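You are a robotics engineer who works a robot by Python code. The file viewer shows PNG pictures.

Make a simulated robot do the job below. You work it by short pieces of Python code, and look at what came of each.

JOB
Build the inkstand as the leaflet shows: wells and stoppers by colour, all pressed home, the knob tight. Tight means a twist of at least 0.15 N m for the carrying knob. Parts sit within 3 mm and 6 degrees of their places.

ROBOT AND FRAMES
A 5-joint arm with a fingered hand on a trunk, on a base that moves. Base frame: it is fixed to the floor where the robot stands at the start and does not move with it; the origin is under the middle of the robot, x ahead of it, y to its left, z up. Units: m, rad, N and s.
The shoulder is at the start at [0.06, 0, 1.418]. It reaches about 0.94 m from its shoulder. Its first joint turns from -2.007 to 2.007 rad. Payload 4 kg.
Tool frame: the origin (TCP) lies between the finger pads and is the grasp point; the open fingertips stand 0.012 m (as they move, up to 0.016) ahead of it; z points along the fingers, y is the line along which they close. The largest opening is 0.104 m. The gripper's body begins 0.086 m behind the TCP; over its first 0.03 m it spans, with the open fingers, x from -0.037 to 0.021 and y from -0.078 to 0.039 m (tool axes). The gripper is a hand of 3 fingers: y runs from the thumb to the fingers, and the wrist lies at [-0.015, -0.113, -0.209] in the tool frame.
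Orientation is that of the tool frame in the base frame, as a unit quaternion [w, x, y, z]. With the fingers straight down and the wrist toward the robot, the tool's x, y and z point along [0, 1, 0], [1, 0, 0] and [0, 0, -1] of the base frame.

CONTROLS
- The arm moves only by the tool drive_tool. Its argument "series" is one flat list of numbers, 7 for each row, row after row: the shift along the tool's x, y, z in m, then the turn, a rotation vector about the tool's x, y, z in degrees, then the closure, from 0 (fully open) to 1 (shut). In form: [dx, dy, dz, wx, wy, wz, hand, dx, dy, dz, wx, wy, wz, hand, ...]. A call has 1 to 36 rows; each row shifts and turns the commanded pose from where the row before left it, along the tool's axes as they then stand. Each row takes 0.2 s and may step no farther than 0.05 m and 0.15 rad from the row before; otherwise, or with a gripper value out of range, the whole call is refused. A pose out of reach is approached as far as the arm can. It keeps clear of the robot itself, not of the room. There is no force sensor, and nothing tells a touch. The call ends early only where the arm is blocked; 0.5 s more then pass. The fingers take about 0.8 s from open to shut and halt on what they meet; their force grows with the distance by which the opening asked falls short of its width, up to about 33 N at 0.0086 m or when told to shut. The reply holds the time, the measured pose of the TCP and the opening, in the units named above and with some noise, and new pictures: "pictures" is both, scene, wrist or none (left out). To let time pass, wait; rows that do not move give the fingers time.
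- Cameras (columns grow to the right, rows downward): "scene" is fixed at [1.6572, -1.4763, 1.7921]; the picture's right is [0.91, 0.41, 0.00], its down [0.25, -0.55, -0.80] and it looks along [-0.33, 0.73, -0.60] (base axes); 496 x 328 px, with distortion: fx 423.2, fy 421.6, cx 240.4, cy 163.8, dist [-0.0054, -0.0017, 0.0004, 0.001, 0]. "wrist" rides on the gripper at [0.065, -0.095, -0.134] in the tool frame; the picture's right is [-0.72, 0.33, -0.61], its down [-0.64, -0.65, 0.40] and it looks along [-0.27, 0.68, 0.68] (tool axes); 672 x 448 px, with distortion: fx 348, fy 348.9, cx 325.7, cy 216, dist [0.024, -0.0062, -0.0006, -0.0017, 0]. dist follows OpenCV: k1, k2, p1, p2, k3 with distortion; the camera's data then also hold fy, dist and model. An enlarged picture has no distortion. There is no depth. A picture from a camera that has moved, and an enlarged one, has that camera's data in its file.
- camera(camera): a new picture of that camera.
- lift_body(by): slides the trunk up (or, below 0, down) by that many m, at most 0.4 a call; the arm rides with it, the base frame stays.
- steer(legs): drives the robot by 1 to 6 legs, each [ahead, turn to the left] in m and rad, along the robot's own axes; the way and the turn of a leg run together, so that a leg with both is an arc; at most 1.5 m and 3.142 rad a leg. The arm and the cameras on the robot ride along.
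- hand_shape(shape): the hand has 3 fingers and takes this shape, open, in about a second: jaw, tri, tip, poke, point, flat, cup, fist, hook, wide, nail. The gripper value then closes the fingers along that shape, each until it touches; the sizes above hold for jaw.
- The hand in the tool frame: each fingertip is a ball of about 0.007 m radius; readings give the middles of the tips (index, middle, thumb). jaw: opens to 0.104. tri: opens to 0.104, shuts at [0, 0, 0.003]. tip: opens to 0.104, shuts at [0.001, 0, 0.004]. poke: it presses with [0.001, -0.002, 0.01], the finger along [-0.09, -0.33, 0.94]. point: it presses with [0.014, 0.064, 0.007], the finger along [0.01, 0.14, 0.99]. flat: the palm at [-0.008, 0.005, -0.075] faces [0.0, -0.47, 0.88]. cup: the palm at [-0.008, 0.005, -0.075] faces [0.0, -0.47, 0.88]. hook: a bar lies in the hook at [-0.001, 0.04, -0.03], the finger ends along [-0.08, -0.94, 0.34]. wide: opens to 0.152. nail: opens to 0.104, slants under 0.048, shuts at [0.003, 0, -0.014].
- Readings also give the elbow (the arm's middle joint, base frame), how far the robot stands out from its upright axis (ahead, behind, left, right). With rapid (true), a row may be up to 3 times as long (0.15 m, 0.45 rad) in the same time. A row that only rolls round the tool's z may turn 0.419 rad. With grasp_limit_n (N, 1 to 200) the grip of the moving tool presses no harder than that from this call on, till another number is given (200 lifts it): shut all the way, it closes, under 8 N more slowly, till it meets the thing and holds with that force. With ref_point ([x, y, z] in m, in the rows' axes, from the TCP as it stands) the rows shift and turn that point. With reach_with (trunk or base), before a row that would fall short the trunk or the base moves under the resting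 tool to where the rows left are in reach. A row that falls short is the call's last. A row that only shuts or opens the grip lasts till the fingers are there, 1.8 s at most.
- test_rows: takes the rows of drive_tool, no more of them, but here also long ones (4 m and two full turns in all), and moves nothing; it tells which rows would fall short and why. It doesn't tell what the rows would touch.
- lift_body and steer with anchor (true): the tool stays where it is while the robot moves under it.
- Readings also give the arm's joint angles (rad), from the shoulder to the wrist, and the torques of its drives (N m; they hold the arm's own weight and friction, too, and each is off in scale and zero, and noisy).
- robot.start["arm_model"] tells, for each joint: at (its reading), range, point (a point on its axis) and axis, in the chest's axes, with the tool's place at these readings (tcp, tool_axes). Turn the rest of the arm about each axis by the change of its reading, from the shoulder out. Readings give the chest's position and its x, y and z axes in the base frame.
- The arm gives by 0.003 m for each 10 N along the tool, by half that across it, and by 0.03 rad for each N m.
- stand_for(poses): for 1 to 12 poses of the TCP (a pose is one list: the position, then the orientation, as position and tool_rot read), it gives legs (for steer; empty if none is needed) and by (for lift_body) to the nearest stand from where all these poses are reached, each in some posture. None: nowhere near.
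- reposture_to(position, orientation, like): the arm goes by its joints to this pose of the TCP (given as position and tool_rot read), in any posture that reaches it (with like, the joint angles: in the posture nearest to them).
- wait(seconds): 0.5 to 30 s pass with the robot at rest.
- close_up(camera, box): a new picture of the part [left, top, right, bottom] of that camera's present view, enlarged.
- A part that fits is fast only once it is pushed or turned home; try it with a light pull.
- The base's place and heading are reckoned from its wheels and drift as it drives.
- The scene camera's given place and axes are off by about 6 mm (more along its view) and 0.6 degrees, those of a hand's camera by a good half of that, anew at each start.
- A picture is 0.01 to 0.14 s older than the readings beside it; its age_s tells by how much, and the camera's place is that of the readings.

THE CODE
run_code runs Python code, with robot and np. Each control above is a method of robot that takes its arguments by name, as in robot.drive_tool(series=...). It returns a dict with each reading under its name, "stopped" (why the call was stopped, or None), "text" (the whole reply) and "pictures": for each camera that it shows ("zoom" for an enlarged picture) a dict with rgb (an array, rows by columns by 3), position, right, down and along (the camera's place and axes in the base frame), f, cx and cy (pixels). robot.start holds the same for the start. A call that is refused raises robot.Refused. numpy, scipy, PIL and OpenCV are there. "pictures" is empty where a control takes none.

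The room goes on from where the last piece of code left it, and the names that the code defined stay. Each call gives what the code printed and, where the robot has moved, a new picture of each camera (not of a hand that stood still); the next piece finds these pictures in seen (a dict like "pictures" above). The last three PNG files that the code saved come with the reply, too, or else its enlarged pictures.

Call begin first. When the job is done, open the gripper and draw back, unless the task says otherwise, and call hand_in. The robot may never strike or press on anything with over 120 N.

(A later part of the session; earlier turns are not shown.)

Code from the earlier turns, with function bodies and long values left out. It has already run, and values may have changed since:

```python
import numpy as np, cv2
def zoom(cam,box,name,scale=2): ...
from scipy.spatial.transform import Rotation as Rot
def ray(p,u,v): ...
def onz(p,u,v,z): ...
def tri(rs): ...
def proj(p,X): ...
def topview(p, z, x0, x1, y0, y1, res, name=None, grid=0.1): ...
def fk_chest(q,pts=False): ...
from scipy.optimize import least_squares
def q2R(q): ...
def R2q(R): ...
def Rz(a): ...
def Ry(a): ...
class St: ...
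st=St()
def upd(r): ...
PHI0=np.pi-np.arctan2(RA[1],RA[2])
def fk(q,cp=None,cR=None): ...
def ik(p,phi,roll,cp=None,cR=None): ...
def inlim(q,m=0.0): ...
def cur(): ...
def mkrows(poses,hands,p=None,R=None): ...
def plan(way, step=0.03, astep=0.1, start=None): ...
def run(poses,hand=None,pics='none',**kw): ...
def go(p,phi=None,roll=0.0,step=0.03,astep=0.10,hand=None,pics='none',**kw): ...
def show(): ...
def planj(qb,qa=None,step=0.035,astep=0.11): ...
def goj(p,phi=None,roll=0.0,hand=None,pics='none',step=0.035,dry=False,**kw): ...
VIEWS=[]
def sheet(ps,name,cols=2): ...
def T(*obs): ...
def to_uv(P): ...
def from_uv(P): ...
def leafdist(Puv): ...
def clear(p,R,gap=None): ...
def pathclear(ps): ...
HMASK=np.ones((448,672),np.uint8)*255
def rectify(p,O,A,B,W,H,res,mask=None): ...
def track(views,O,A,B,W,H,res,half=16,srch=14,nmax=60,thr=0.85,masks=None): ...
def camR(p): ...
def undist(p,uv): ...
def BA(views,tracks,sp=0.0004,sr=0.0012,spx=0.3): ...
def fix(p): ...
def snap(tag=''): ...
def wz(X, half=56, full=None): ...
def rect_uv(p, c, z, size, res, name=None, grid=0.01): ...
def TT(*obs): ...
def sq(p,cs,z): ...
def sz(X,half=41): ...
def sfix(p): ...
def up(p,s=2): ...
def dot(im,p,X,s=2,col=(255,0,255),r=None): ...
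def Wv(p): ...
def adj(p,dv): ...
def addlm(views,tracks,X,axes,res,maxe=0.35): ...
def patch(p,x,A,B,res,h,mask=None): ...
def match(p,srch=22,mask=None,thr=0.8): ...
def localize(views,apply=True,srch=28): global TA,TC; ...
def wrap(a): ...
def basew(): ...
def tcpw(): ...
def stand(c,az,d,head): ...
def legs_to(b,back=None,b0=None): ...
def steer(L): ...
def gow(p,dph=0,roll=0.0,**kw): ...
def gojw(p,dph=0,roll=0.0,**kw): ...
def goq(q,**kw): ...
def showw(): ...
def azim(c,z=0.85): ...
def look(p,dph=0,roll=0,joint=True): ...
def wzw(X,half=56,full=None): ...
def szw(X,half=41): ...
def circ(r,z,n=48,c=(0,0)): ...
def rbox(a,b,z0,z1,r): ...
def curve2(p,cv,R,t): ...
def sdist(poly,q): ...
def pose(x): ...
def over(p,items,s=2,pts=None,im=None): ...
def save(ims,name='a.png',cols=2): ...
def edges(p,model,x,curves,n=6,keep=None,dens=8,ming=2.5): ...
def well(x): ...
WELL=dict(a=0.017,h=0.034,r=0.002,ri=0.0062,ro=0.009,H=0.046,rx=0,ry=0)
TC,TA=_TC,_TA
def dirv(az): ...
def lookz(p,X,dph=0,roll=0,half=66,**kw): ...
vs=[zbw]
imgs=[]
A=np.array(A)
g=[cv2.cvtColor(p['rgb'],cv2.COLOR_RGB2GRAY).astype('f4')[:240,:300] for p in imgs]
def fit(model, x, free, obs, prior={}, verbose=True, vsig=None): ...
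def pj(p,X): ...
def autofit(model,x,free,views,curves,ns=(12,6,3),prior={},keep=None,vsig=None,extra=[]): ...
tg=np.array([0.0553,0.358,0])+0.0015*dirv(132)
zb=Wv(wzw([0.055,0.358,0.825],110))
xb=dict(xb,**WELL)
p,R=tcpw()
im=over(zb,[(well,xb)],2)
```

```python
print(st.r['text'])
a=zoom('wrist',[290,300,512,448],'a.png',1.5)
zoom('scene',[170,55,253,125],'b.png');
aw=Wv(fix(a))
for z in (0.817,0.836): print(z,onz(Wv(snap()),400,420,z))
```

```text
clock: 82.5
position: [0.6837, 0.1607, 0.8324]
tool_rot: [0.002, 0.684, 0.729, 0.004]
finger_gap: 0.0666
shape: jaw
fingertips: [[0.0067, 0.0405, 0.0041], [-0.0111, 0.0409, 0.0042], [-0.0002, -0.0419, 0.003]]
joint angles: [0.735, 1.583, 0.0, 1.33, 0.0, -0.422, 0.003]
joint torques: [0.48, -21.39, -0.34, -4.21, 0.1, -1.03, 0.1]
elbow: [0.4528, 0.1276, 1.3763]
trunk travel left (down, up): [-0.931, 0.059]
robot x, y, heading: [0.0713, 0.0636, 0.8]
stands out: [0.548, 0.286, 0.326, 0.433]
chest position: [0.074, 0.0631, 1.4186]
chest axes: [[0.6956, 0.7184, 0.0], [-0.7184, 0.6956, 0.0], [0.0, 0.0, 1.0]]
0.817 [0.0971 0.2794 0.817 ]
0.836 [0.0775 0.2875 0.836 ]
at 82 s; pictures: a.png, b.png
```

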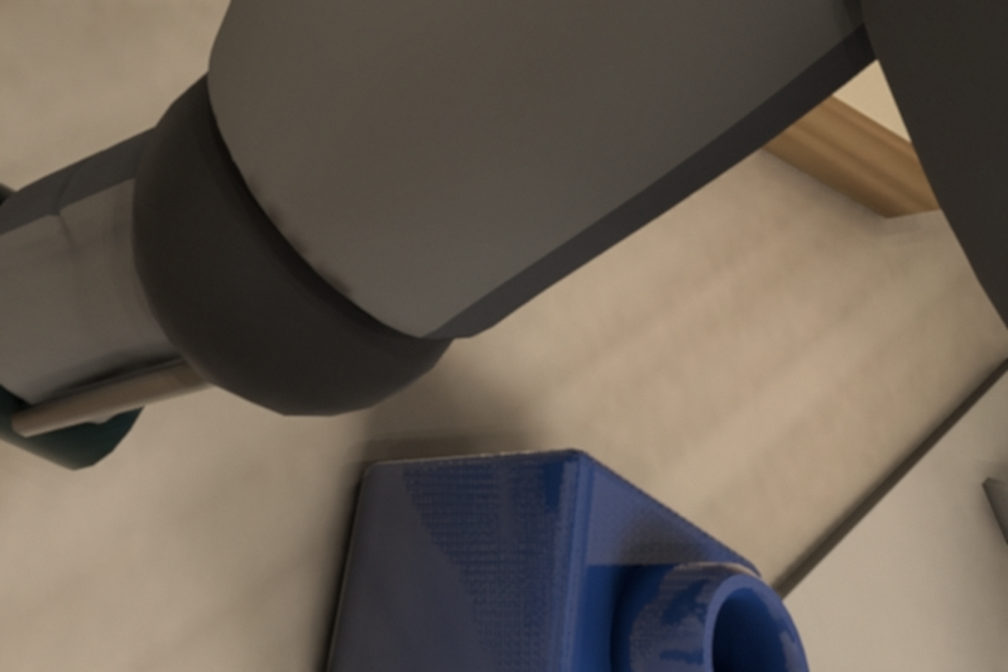

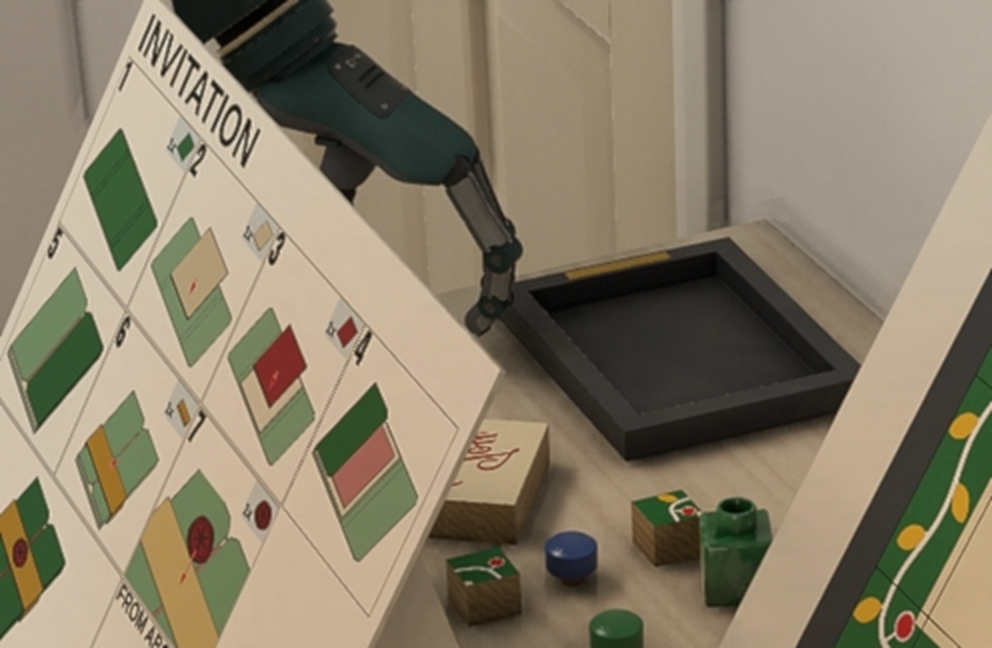

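```python
p,R=tcpw(); gow([p[0],p[1],0.93],step=0.02)
z1=lookz([0.09,0.27,0.93],[0.097,0.279,0.825],half=66); f=snap()
z2=lookz([0.03,0.21,0.90],[0.097,0.279,0.825],half=66)
save([z1['rgb'],z2['rgb'],f['rgb']])
```

```text
at 88 s; pictures: scene, wrist, a.png
```

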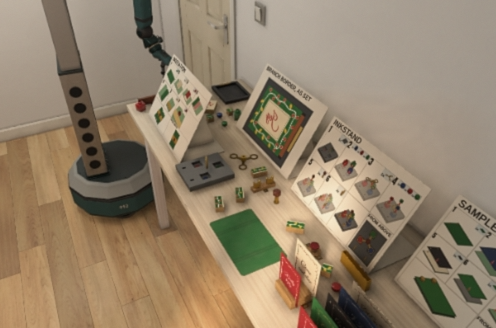

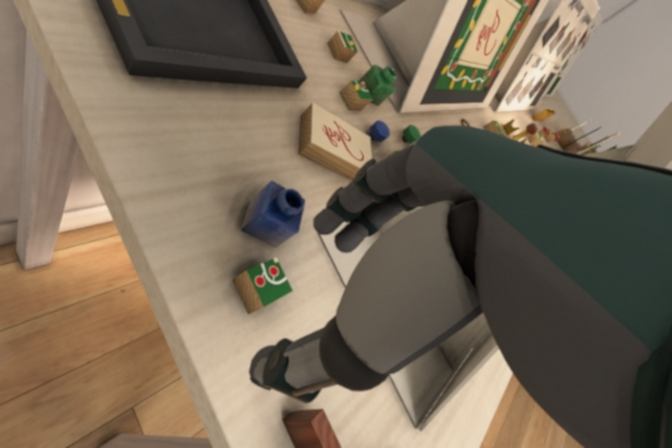

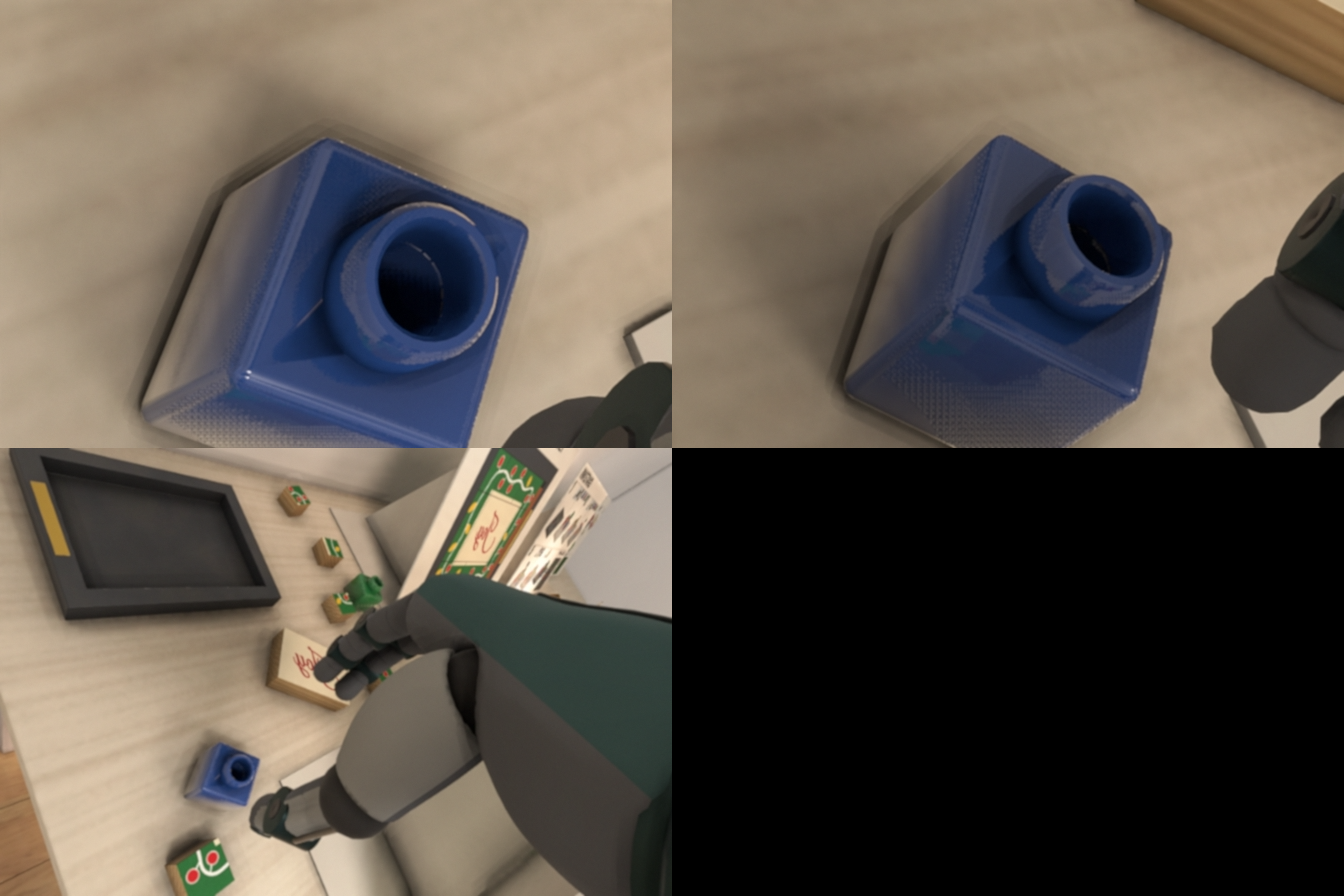

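```python
x,e=tri([ray(z1,432,270),ray(z2,1112-672,225)]); print(x,e)
c,yw=None,None
P=np.array([onz(z1,u,v,0.835) for u,v in [(330,138),(528,226),(238,380)]]); print(P,np.degrees(np.arctan2(*(P[0]-P[2])[1::-1])))
xb=dict(WELL,x=x[0],y=x[1],z=x[2]-0.048,yaw=np.arctan2(*(P[0]-P[2])[1::-1]))
xb,obs=autofit(well,xb,['x','y','z','yaw'],[z1,z2],['body','bore','neck'],ns=(20,12,8,5,3),vsig=0.0007)
save([over(p,[(well,xb)],1) for p in (z1,z2)])
print(azim([xb['x'],xb['y']]))
```

```text
[0.0955 0.2686 0.8473] [0.00011001259133491894, 0.00011001259133492775]
[[0.0958 0.29   0.835 ]
 [0.1181 0.2679 0.835 ]
 [0.0728 0.2667 0.835 ]] 45.39930763163778
x=96.70(0.52) y=268.04(0.50) z=796.89(0.54) yaw=45.63(0.15) | n 380 med mm 0.08
  offs [[0.1, 0.6, 0.5], [-0.1, -0.6, -0.5]]
32.11405051074087
at 88 s; pictures: a.png
```

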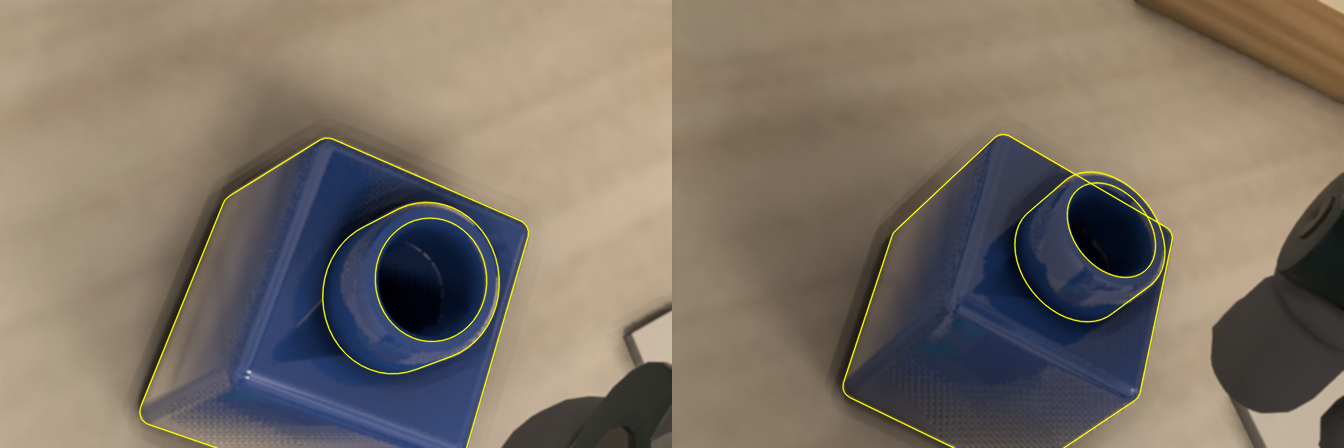

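```python
def travel(q1=None,z=1.2,r=0.46):
    # lift straight, then fold
    p,ph,ro=cur()
    zt=min(z,1.13)
    if p[2]<zt-0.005:
        try: go([p[0],p[1],zt],ph,ro)
        except Exception as e: print('lift',e); raise
    q1=st.q[0] if q1 is None else q1
    pt=st.cp+st.cR@(np.array([0.06,0,0])+Rz(-q1)@[r,0.0151,0]); pt[2]=z
    goj(pt,PHI0,0)
p,R=tcpw(); gow([p[0]+0.0,p[1]+0.02,1.0]); 
gojw([0.03,0.24,1.2]); travel()
BLUE=np.array([xb['x'],xb['y']]); b=stand(BLUE,45.6,0.58,100); print(basew(),b,legs_to(b))
steer(legs_to(b)); print(azim(BLUE)); showw()
```

```text
[-0.3665 -0.0964  1.4708] [-0.2879 -0.216   1.7453] [[0.0, 0.6813830543542303], [-0.14316569110160318, 0.0], [0.0, -0.406870021132566]]
base now [-0.2885 -0.2121] 99.5
45.24453424044099
tcp [-0.0062  0.2054  1.1994] yaw_y 48.82 z [ 0.  0. -1.] q [ 0.887  0.4    2.313 -0.218  0.   ] gap 0.0666 tau [  0.6  -13.8   -6.63  -1.01   0.04] chest z 1.4173
at 97 s; pictures: scene, wrist
```

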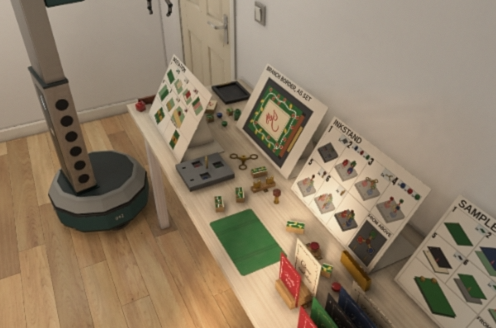

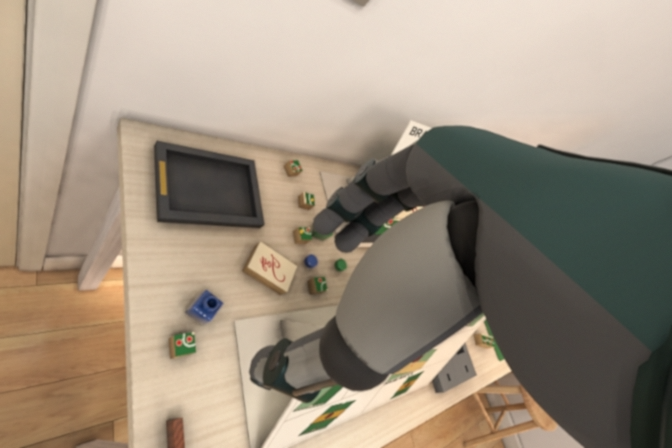

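```python
v1=snap(); v2=look([0.10,0.05,1.17],12)
localize([v1,v2]); print(azim(BLUE))
gojw([0.0,0.15,1.15]); gow([0.06,0.23,0.98]); 
def inhand(x):
    p,R=tcpw(); Ro,t=pose(x); return R.T@(t-p),R.T@Ro
z1=lookz([BLUE[0],BLUE[1],0.875],[*BLUE,0.825],half=90,hand=0.55); showw()
xb,obs=autofit(well,xb,['x','y','yaw'],[z1],['body','bore','neck'],ns=(20,12,8,5,3))
save(over(z1,[(well,xb)],1))
```

```text
loc n 148 d [0.6 0.6 0.8] med 0.16 inl 0.94
45.251515228298196
tcp [0.0982 0.266  0.8763] yaw_y 45.45 z [ 0.0018 -0.0041 -1.    ] q [ 0.953  1.452  1.445 -0.4   -0.007] gap 0.0462 tau [  0.08 -22.    -5.26  -0.99   0.05] chest z 1.4175
x=94.59(0.04) y=266.63(0.03) yaw=45.40(0.22) | n 195 med mm 0.11
at 105 s; pictures: scene, wrist, a.png
```

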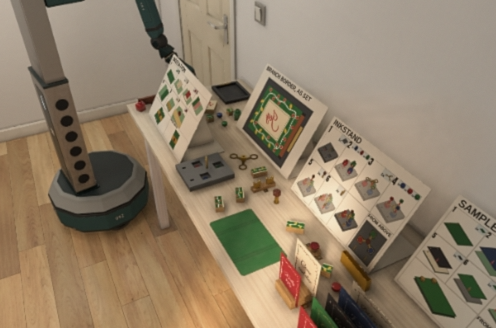

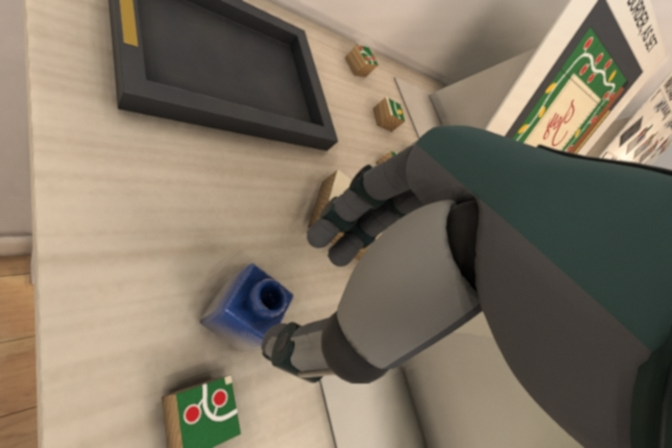

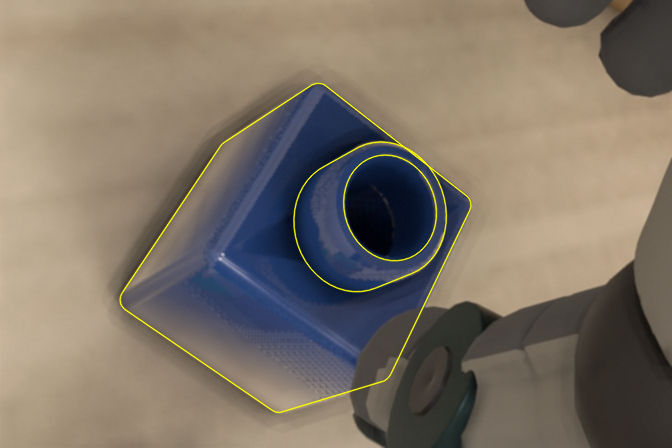

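```python
def track_well(x,half=100,free=['x','y','yaw'],ns=(20,12,6,3)):
    z=Wv(wzw([x['x'],x['y'],x['z']+0.025],half)); x,_=autofit(well,x,free,[z],['body','bore','neck'],ns=ns); return x,z
xb['z']=0.798
ims=[]
for zz in (0.852,0.831):
    tg=np.array([xb['x'],xb['y'],zz])+0.0015*dirv(135)
    gow(tg,step=0.012); upd(robot.wait(seconds=0.5)); showw()
    xb,z=track_well(xb); print('in hand',inhand(xb)[0]); ims.append(over(z,[(well,xb)],1))
save(ims)
```

```text
tcp [0.0925 0.2688 0.8499] yaw_y 45.52 z [ 0.0042  0.0038 -1.    ] q [ 0.944  1.527  1.377 -0.412  0.002] gap 0.0462 tau [ -0.27 -21.77  -4.5   -0.92   0.04] chest z 1.4175
x=95.39(0.04) y=267.08(0.04) yaw=45.53(0.25) | n 166 med mm 0.09
in hand [-0.0032  0.0005  0.0519]
tcp [0.0938 0.2672 0.8313] yaw_y 45.36 z [-0.0002 -0.004  -1.    ] q [ 0.948  1.587  1.306 -0.391 -0.002] gap 0.0462 tau [  0.28 -21.81  -4.76  -1.02   0.04] chest z 1.4175
x=93.95(0.04) y=267.96(0.04) yaw=45.68(0.25) | n 188 med mm 0.11
in hand [0.0006 0.0007 0.0333]
at 108 s; pictures: scene, wrist, a.png
```

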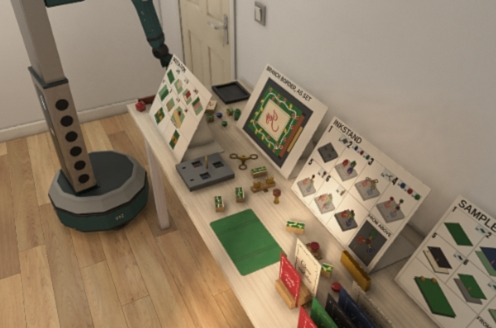

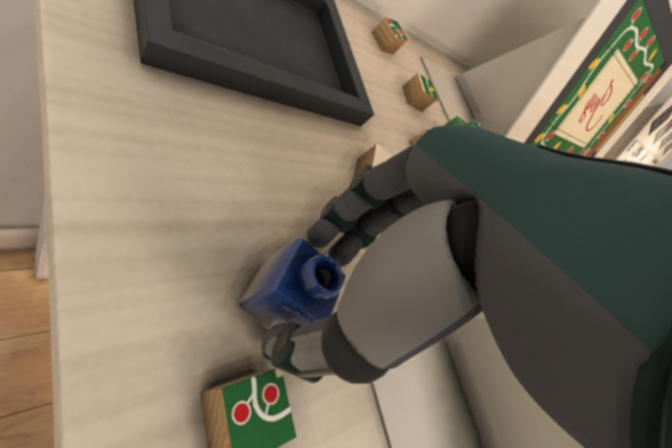

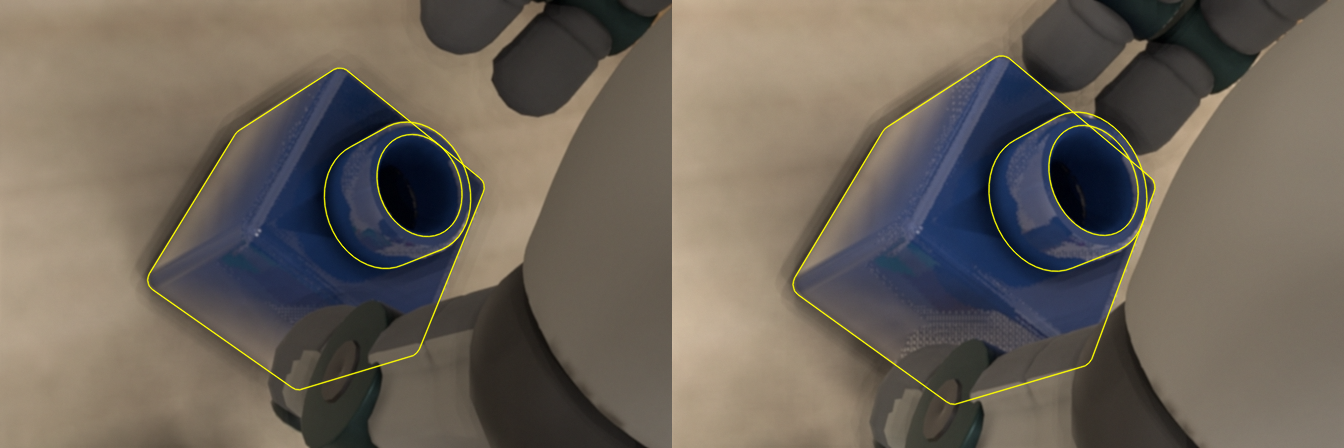

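```python
def grip(h,n=None,rows=1):
    st.hand=h; kw={} if n is None else dict(grasp_limit_n=n)
    return upd(robot.drive_tool(series=[0,0,0,0,0,0,float(h)]*rows,pictures='none',**kw))
def rel(d,step=0.01,hand=None,**kw):
    # pure shift (table axes) of the commanded pose; orientation follows the arm's plane
    p,ph,ro=cur(); d=Rz(TA)@np.array(d,float); n=max(1,int(np.ceil(np.linalg.norm(d)/step-1e-6)))
    P=[fk(ik(p+d*i/n,ph,ro)) for i in range(n+1)]
    if hand is not None: st.hand=hand
    r=upd(robot.drive_tool(series=mkrows(P[1:],[st.hand]*n,*P[0]),pictures='none',**kw))
    if r['stopped']: print(r['text'])
    return r
def toolview(p):
    # picture in the tool frame (from the fixed mounting), z flipped so that 'up' is +z: axes (y_tool, x_tool, -z_tool)
    q=dict(p); R=camR(p); t,Rt=p['tcp']; q['position']=FL@CAMP; q['right'],q['down'],q['along']=(FL@CAMR).T; q.pop('off',None); return q
FL=np.array([[0,1,0],[1,0,0],[0,0,-1.]])
_vs=[p for p in VIEWS if p.get('fixed') and 'tcp' in p]
CAMP=np.mean([p['tcp'][1].T@(p['position']-p['tcp'][0]) for p in _vs],0); CAMR=Rot.from_matrix([p['tcp'][1].T@camR(p) for p in _vs]).mean().as_matrix(); print(CAMP,CAMR.T,len(_vs))
grip(1.0,25); showw(); print(st.tips)
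rel([0,0,0.04]); upd(robot.wait(seconds=0.5)); showw()
def handz(box=(210,205,390,355)):
    p=fix(robot.close_up(camera='wrist',box=list(box))['pictures']['zoom']); p['tcp']=(st.p.copy(),st.R.copy()); return p
hz=handz(); tv=toolview(hz)
hb=dict(WELL,x=0,y=0.0,z=-0.033,yaw=0)
hb,obs=autofit(well,hb,['x','y','z','yaw','rx','ry'],[tv],['body','bore','neck'],ns=(20,12,6,3))
im=over(tv,[(well,hb)],2,np.vstack([o[2] for o in obs])); dot(im,tv,st.tips@FL.T,r=0.007); save(im)
```

```text
[ 0.0607 -0.0927 -0.1347] [[-0.7201  0.3291 -0.6108]
 [-0.6408 -0.653   0.4037]
 [-0.266   0.6821  0.6811]] 10
tcp [0.0938 0.2672 0.8312] yaw_y 45.36 z [-0.0002 -0.004  -1.    ] q [ 0.948  1.587  1.306 -0.391 -0.002] gap 0.0272 tau [  0.   -21.71  -5.57  -1.11   0.01] chest z 1.4175
[[ 0.0052  0.0219  0.004 ]
 [-0.0119  0.0212  0.0034]
 [-0.0004 -0.0223  0.0028]]
tcp [0.0953 0.2671 0.8712] yaw_y 45.36 z [-0.0002 -0.004  -1.    ] q [ 0.948  1.468  1.435 -0.403 -0.003] gap 0.0265 tau [  0.38 -21.73  -5.27  -1.15   0.07] chest z 1.4175
x=1.04(0.15) y=-0.88(0.10) z=-34.07(0.25) yaw=-1.22(0.30) rx=0.03(0.16) ry=-0.56(0.18) | n 155 med mm 0.1
at 111 s; pictures: scene, wrist, a.png
```

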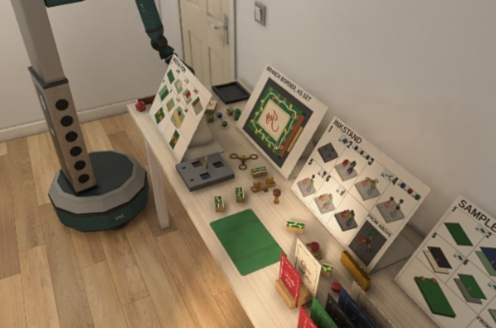

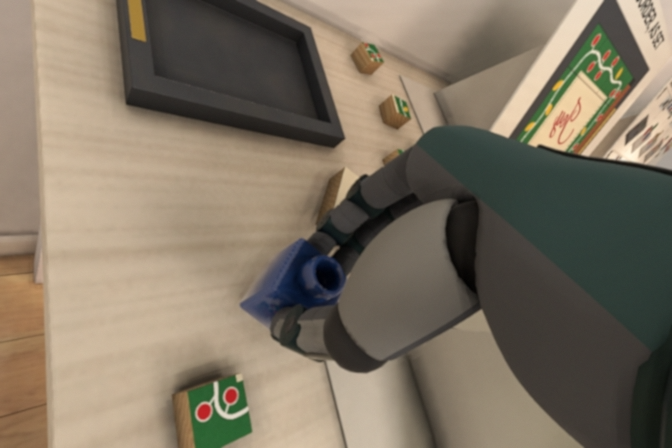

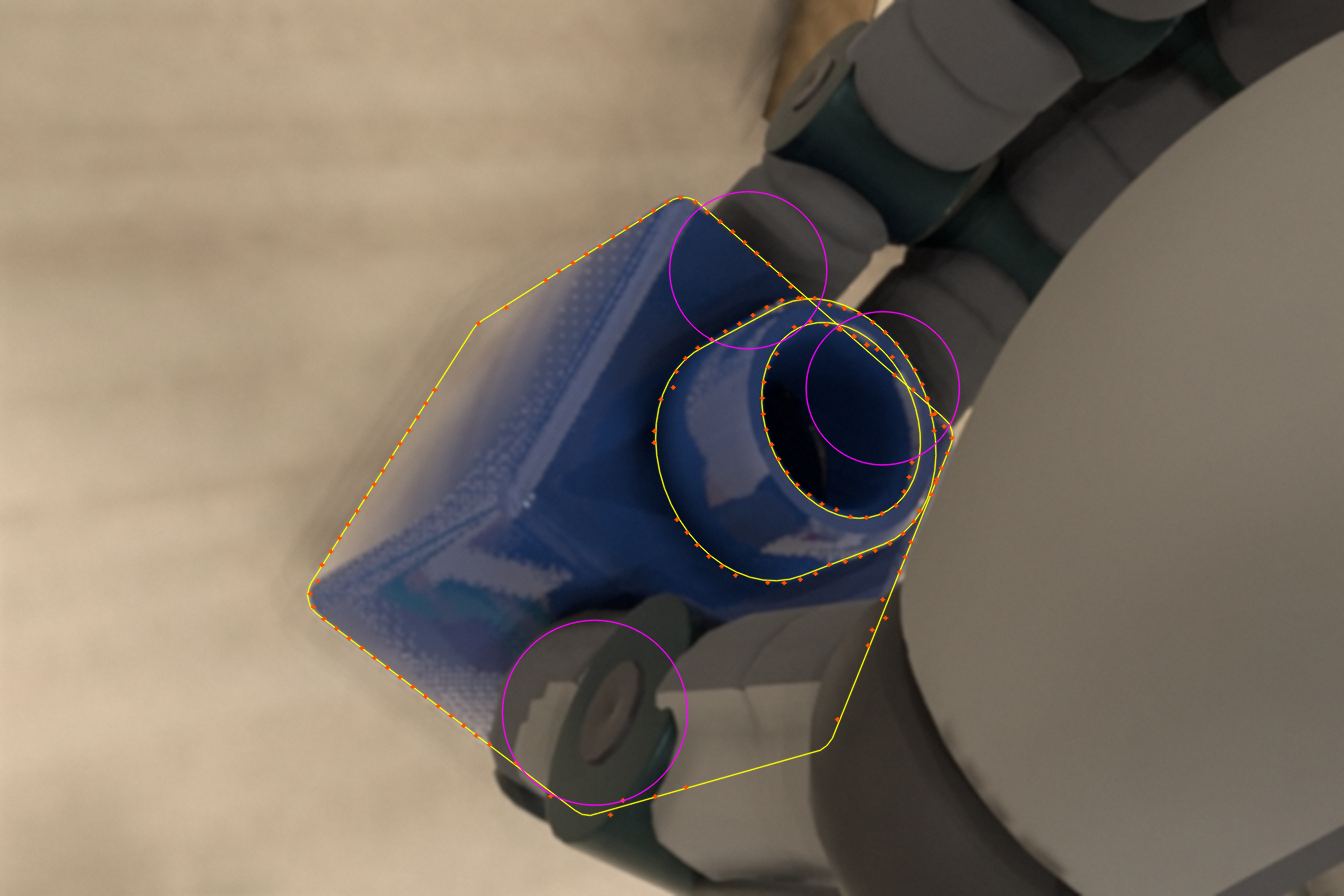

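```python
gow([0.06,0.23,0.98]); gow([0.02,0.20,1.1]); gojw([0.0,0.2,1.2]); travel(q1=0.0)
b=stand([0.68,0.11],90,0.56,20); print(basew(),b); L=legs_to(b,back=False); print(L)
steer(L); showw()
```

```text
[-0.2894 -0.2123  1.736 ] [ 0.6387 -0.4705  0.3491]
[[0.0, -2.007419811376254], [0.9633622329152267, 0.0], [0.0, 0.6204651198420037]]
STOPPED: stopped in leg 2: the robot was blocked (the scanner: something stands in the base's way); the commanded pose is now the measured one
base now [-0.0883 -0.2643] -14.8
tcp [ 0.4196 -0.3863  1.2019] yaw_y -14.89 z [-0.0072 -0.0001 -1.    ] q [-0.002  0.387  2.318 -0.204 -0.003] gap 0.0248 tau [  0.52 -13.85  -6.8   -1.14   0.09] chest z 1.4188
at 130 s; pictures: scene, wrist
```

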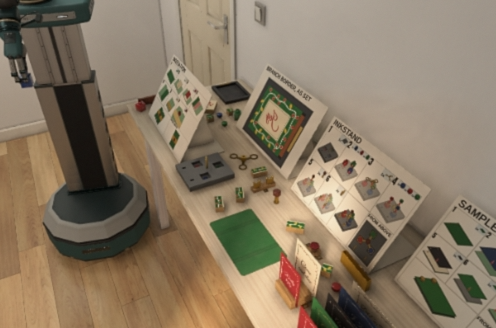

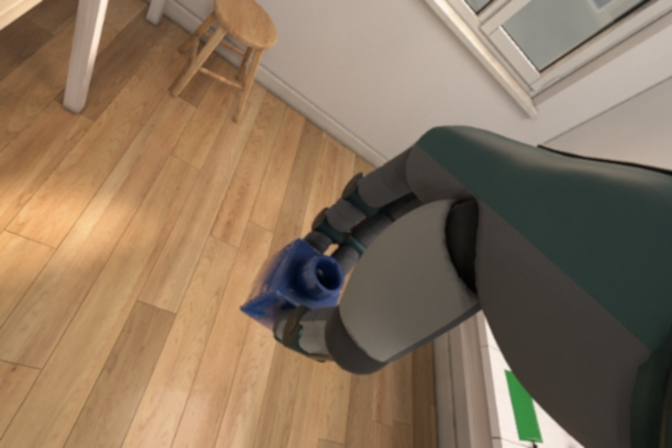

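```python
def hand_well(h,show=True):
    tv=toolview(handz()); h,obs=autofit(well,h,['x','y','z','yaw','rx','ry'],[tv],['body','bore','neck'],ns=(14,8,5,3))
    im=over(tv,[(well,h)],1); dot(im,tv,st.tips@FL.T,1,r=0.007); return h,im
hb,im=hand_well(hb); print(st.tips)
p=zoom('scene',[100,180,200,260],'b.png',1)
save([im,p['rgb']])
```

```text
x=0.66(0.15) y=-0.80(0.11) z=-34.08(0.24) yaw=2.87(0.33) rx=-0.04(0.15) ry=0.36(0.17) | n 155 med mm 0.1
[[ 0.0074  0.0187  0.0039]
 [-0.011   0.0198  0.0046]
 [-0.0014 -0.0216  0.0034]]
at 130 s; pictures: b.png, a.png
```

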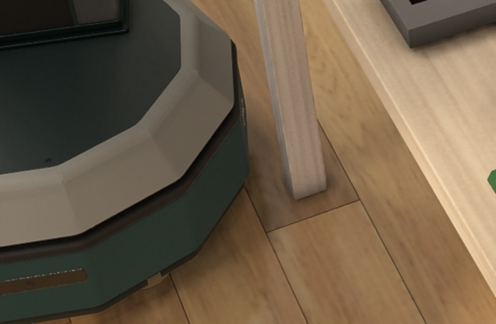

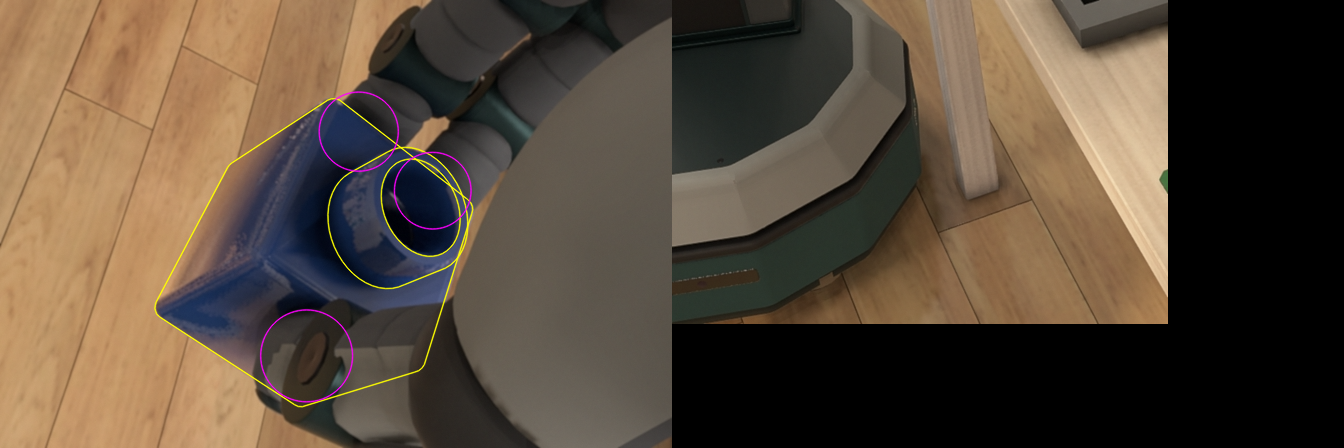

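```python
steer([[-0.12,0]])
b0=basew(); w=np.array([0.1,-0.58]); a=np.arctan2(*(w-b0[:2])[::-1])
steer([[0,float(wrap(a-b0[2]))],[float(np.linalg.norm(w-b0[:2])),0]])
L=legs_to(b,back=False); print(L); steer(L)
travel(q1=-1.1); showw()
```

```text
base now [-0.201  -0.2351] -14.8
base now [ 0.112  -0.5819] -47.7
[[0.0, 1.0403632851791738], [0.5383235540103383, 0.0], [0.0, 0.14068202328657575]]
base now [ 0.634  -0.4616] 21.1
tcp [0.7193 0.0208 1.2031] yaw_y 84.19 z [-0.005   0.0027 -1.    ] q [-1.108  0.393  2.313 -0.213  0.009] gap 0.0248 tau [  0.05 -13.34  -7.09  -1.07   0.15] chest z 1.4174
at 147 s; pictures: scene, wrist
```

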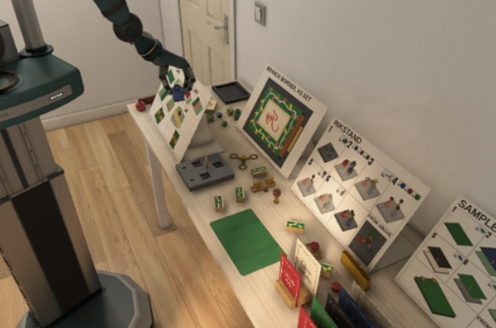

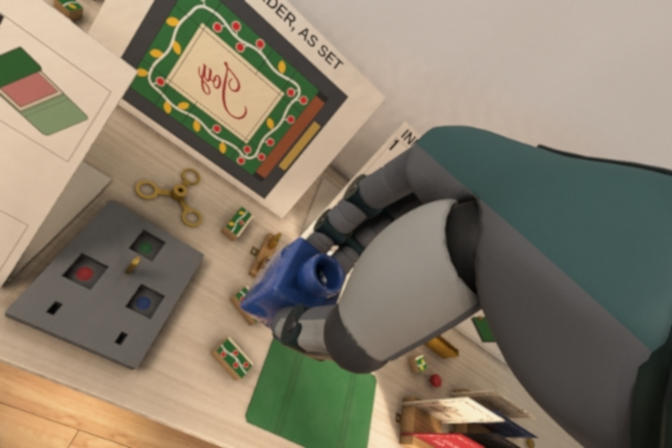

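```python
HM0=HMASK.copy()
cv2.fillPoly(HMASK,[np.array([(235,305),(295,232),(330,200),(360,165),(420,130),(420,300),(340,400),(250,395),(245,345)])],0)
V2=[snap()]
for p,dph,ro in [([0.48,-0.03,1.17],10,0),([0.55,-0.05,1.1],0,-0.4),([0.65,0.0,1.15],5,0),([0.78,0.05,1.15],5,0),([0.85,0.15,1.15],10,0),([0.95,0.1,1.17],5,0),([1.05,0.12,1.17],5,0.3),([0.9,0.05,1.1],0,0.5),([0.72,0.12,1.1],15,0)]:
    q=ik(from_uv(p)[0],PHI0+np.radians(dph),ro)
    if not inlim(q): print('skip',p,q); continue
    c=pathclear(planj(q))
    if c[0]<0.05: print('skip',p,c); continue
    V2.append(look(p,dph,ro))
localize(V2[:4]); showw()
save([v['rgb'] for v in V2[1:7]],'a.png'); save([v['rgb'] for v in V2[7:]],'b.png')
```

```text
loc n 245 d [-12.8  -5.1  -0.1] med 1.13 inl 0.43
loc n 236 d [ 1.1 -0.9 -2.2] med 0.98 inl 0.51
loc n 237 d [ 0.  -0.  -0.1] med 0.97 inl 0.51
tcp [0.7306 0.1251 1.1029] yaw_y 85.94 z [-0.016  -0.2562 -0.9665] q [-1.127  0.862  1.705  0.188 -0.003] gap 0.0242 tau [ -0.11 -21.34  -7.41  -0.79   0.06] chest z 1.4174
at 168 s; pictures: scene, wrist, a.png, b.png
```

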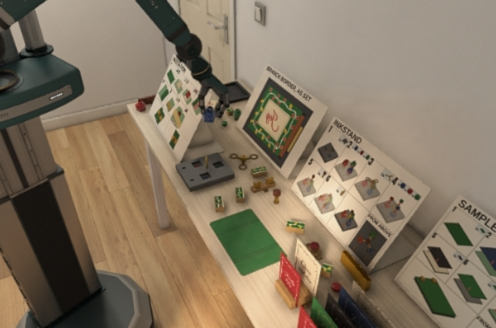

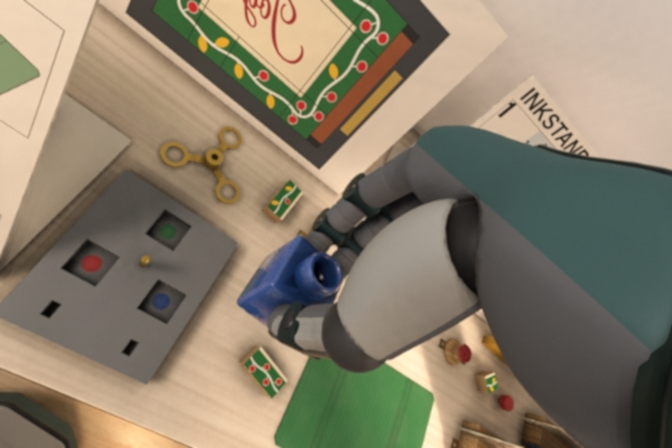

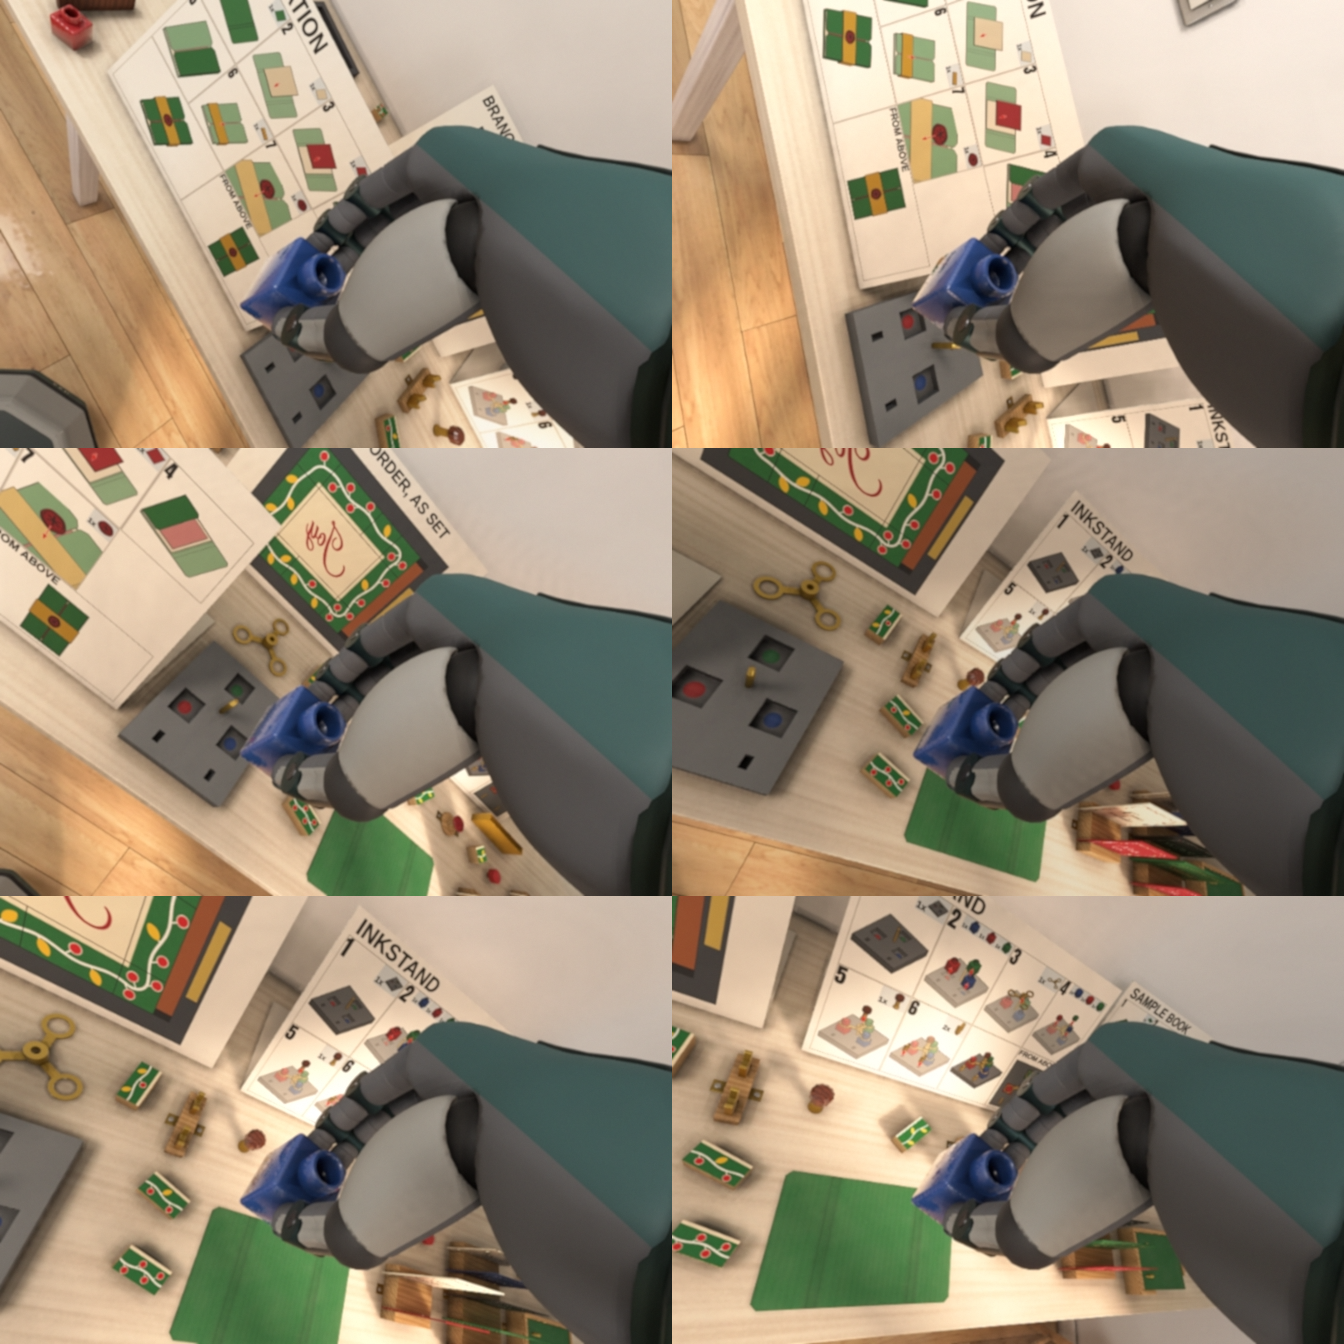

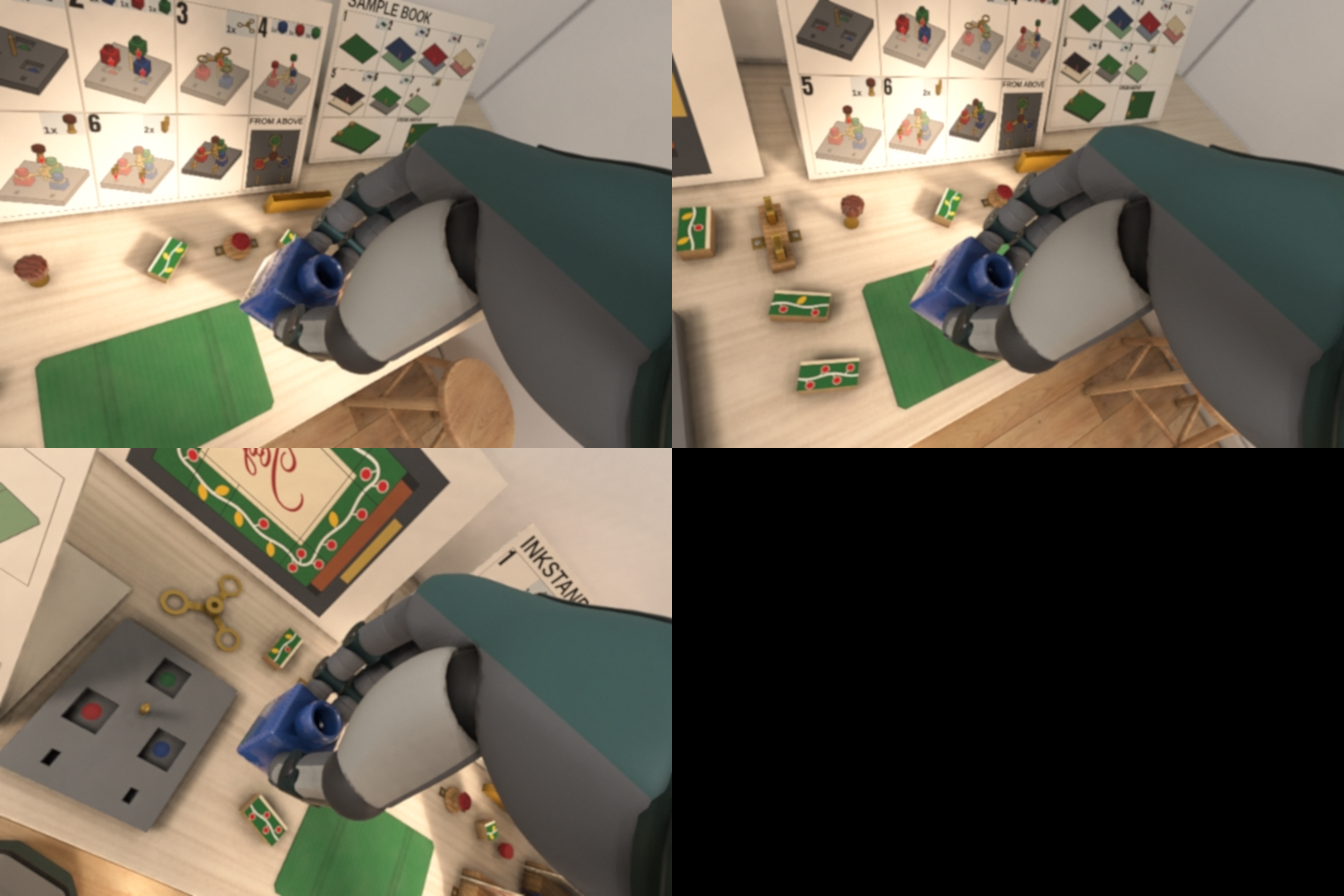

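```python
hb,im=hand_well(hb); print(st.tips)
f=Wv(snap())
pl=[Wv(fix(robot.close_up(camera='wrist',box=[0,165,330,385])['pictures']['zoom']))]
save([im,rect_uv(snap(),(0.65,0.17),0.822,0.3,0.0003,grid=0.02)],'a.png')
save(up(pl[0],2),'b.png')
```

```text
x=1.12(0.14) y=1.12(0.09) z=-34.14(0.25) yaw=-1.73(0.26) rx=0.52(0.15) ry=0.11(0.18) | n 166 med mm 0.1
[[ 0.0057  0.0195  0.0034]
 [-0.0108  0.019   0.0042]
 [ 0.0021 -0.0222  0.0027]]
at 168 s; pictures: a.png, b.png
```

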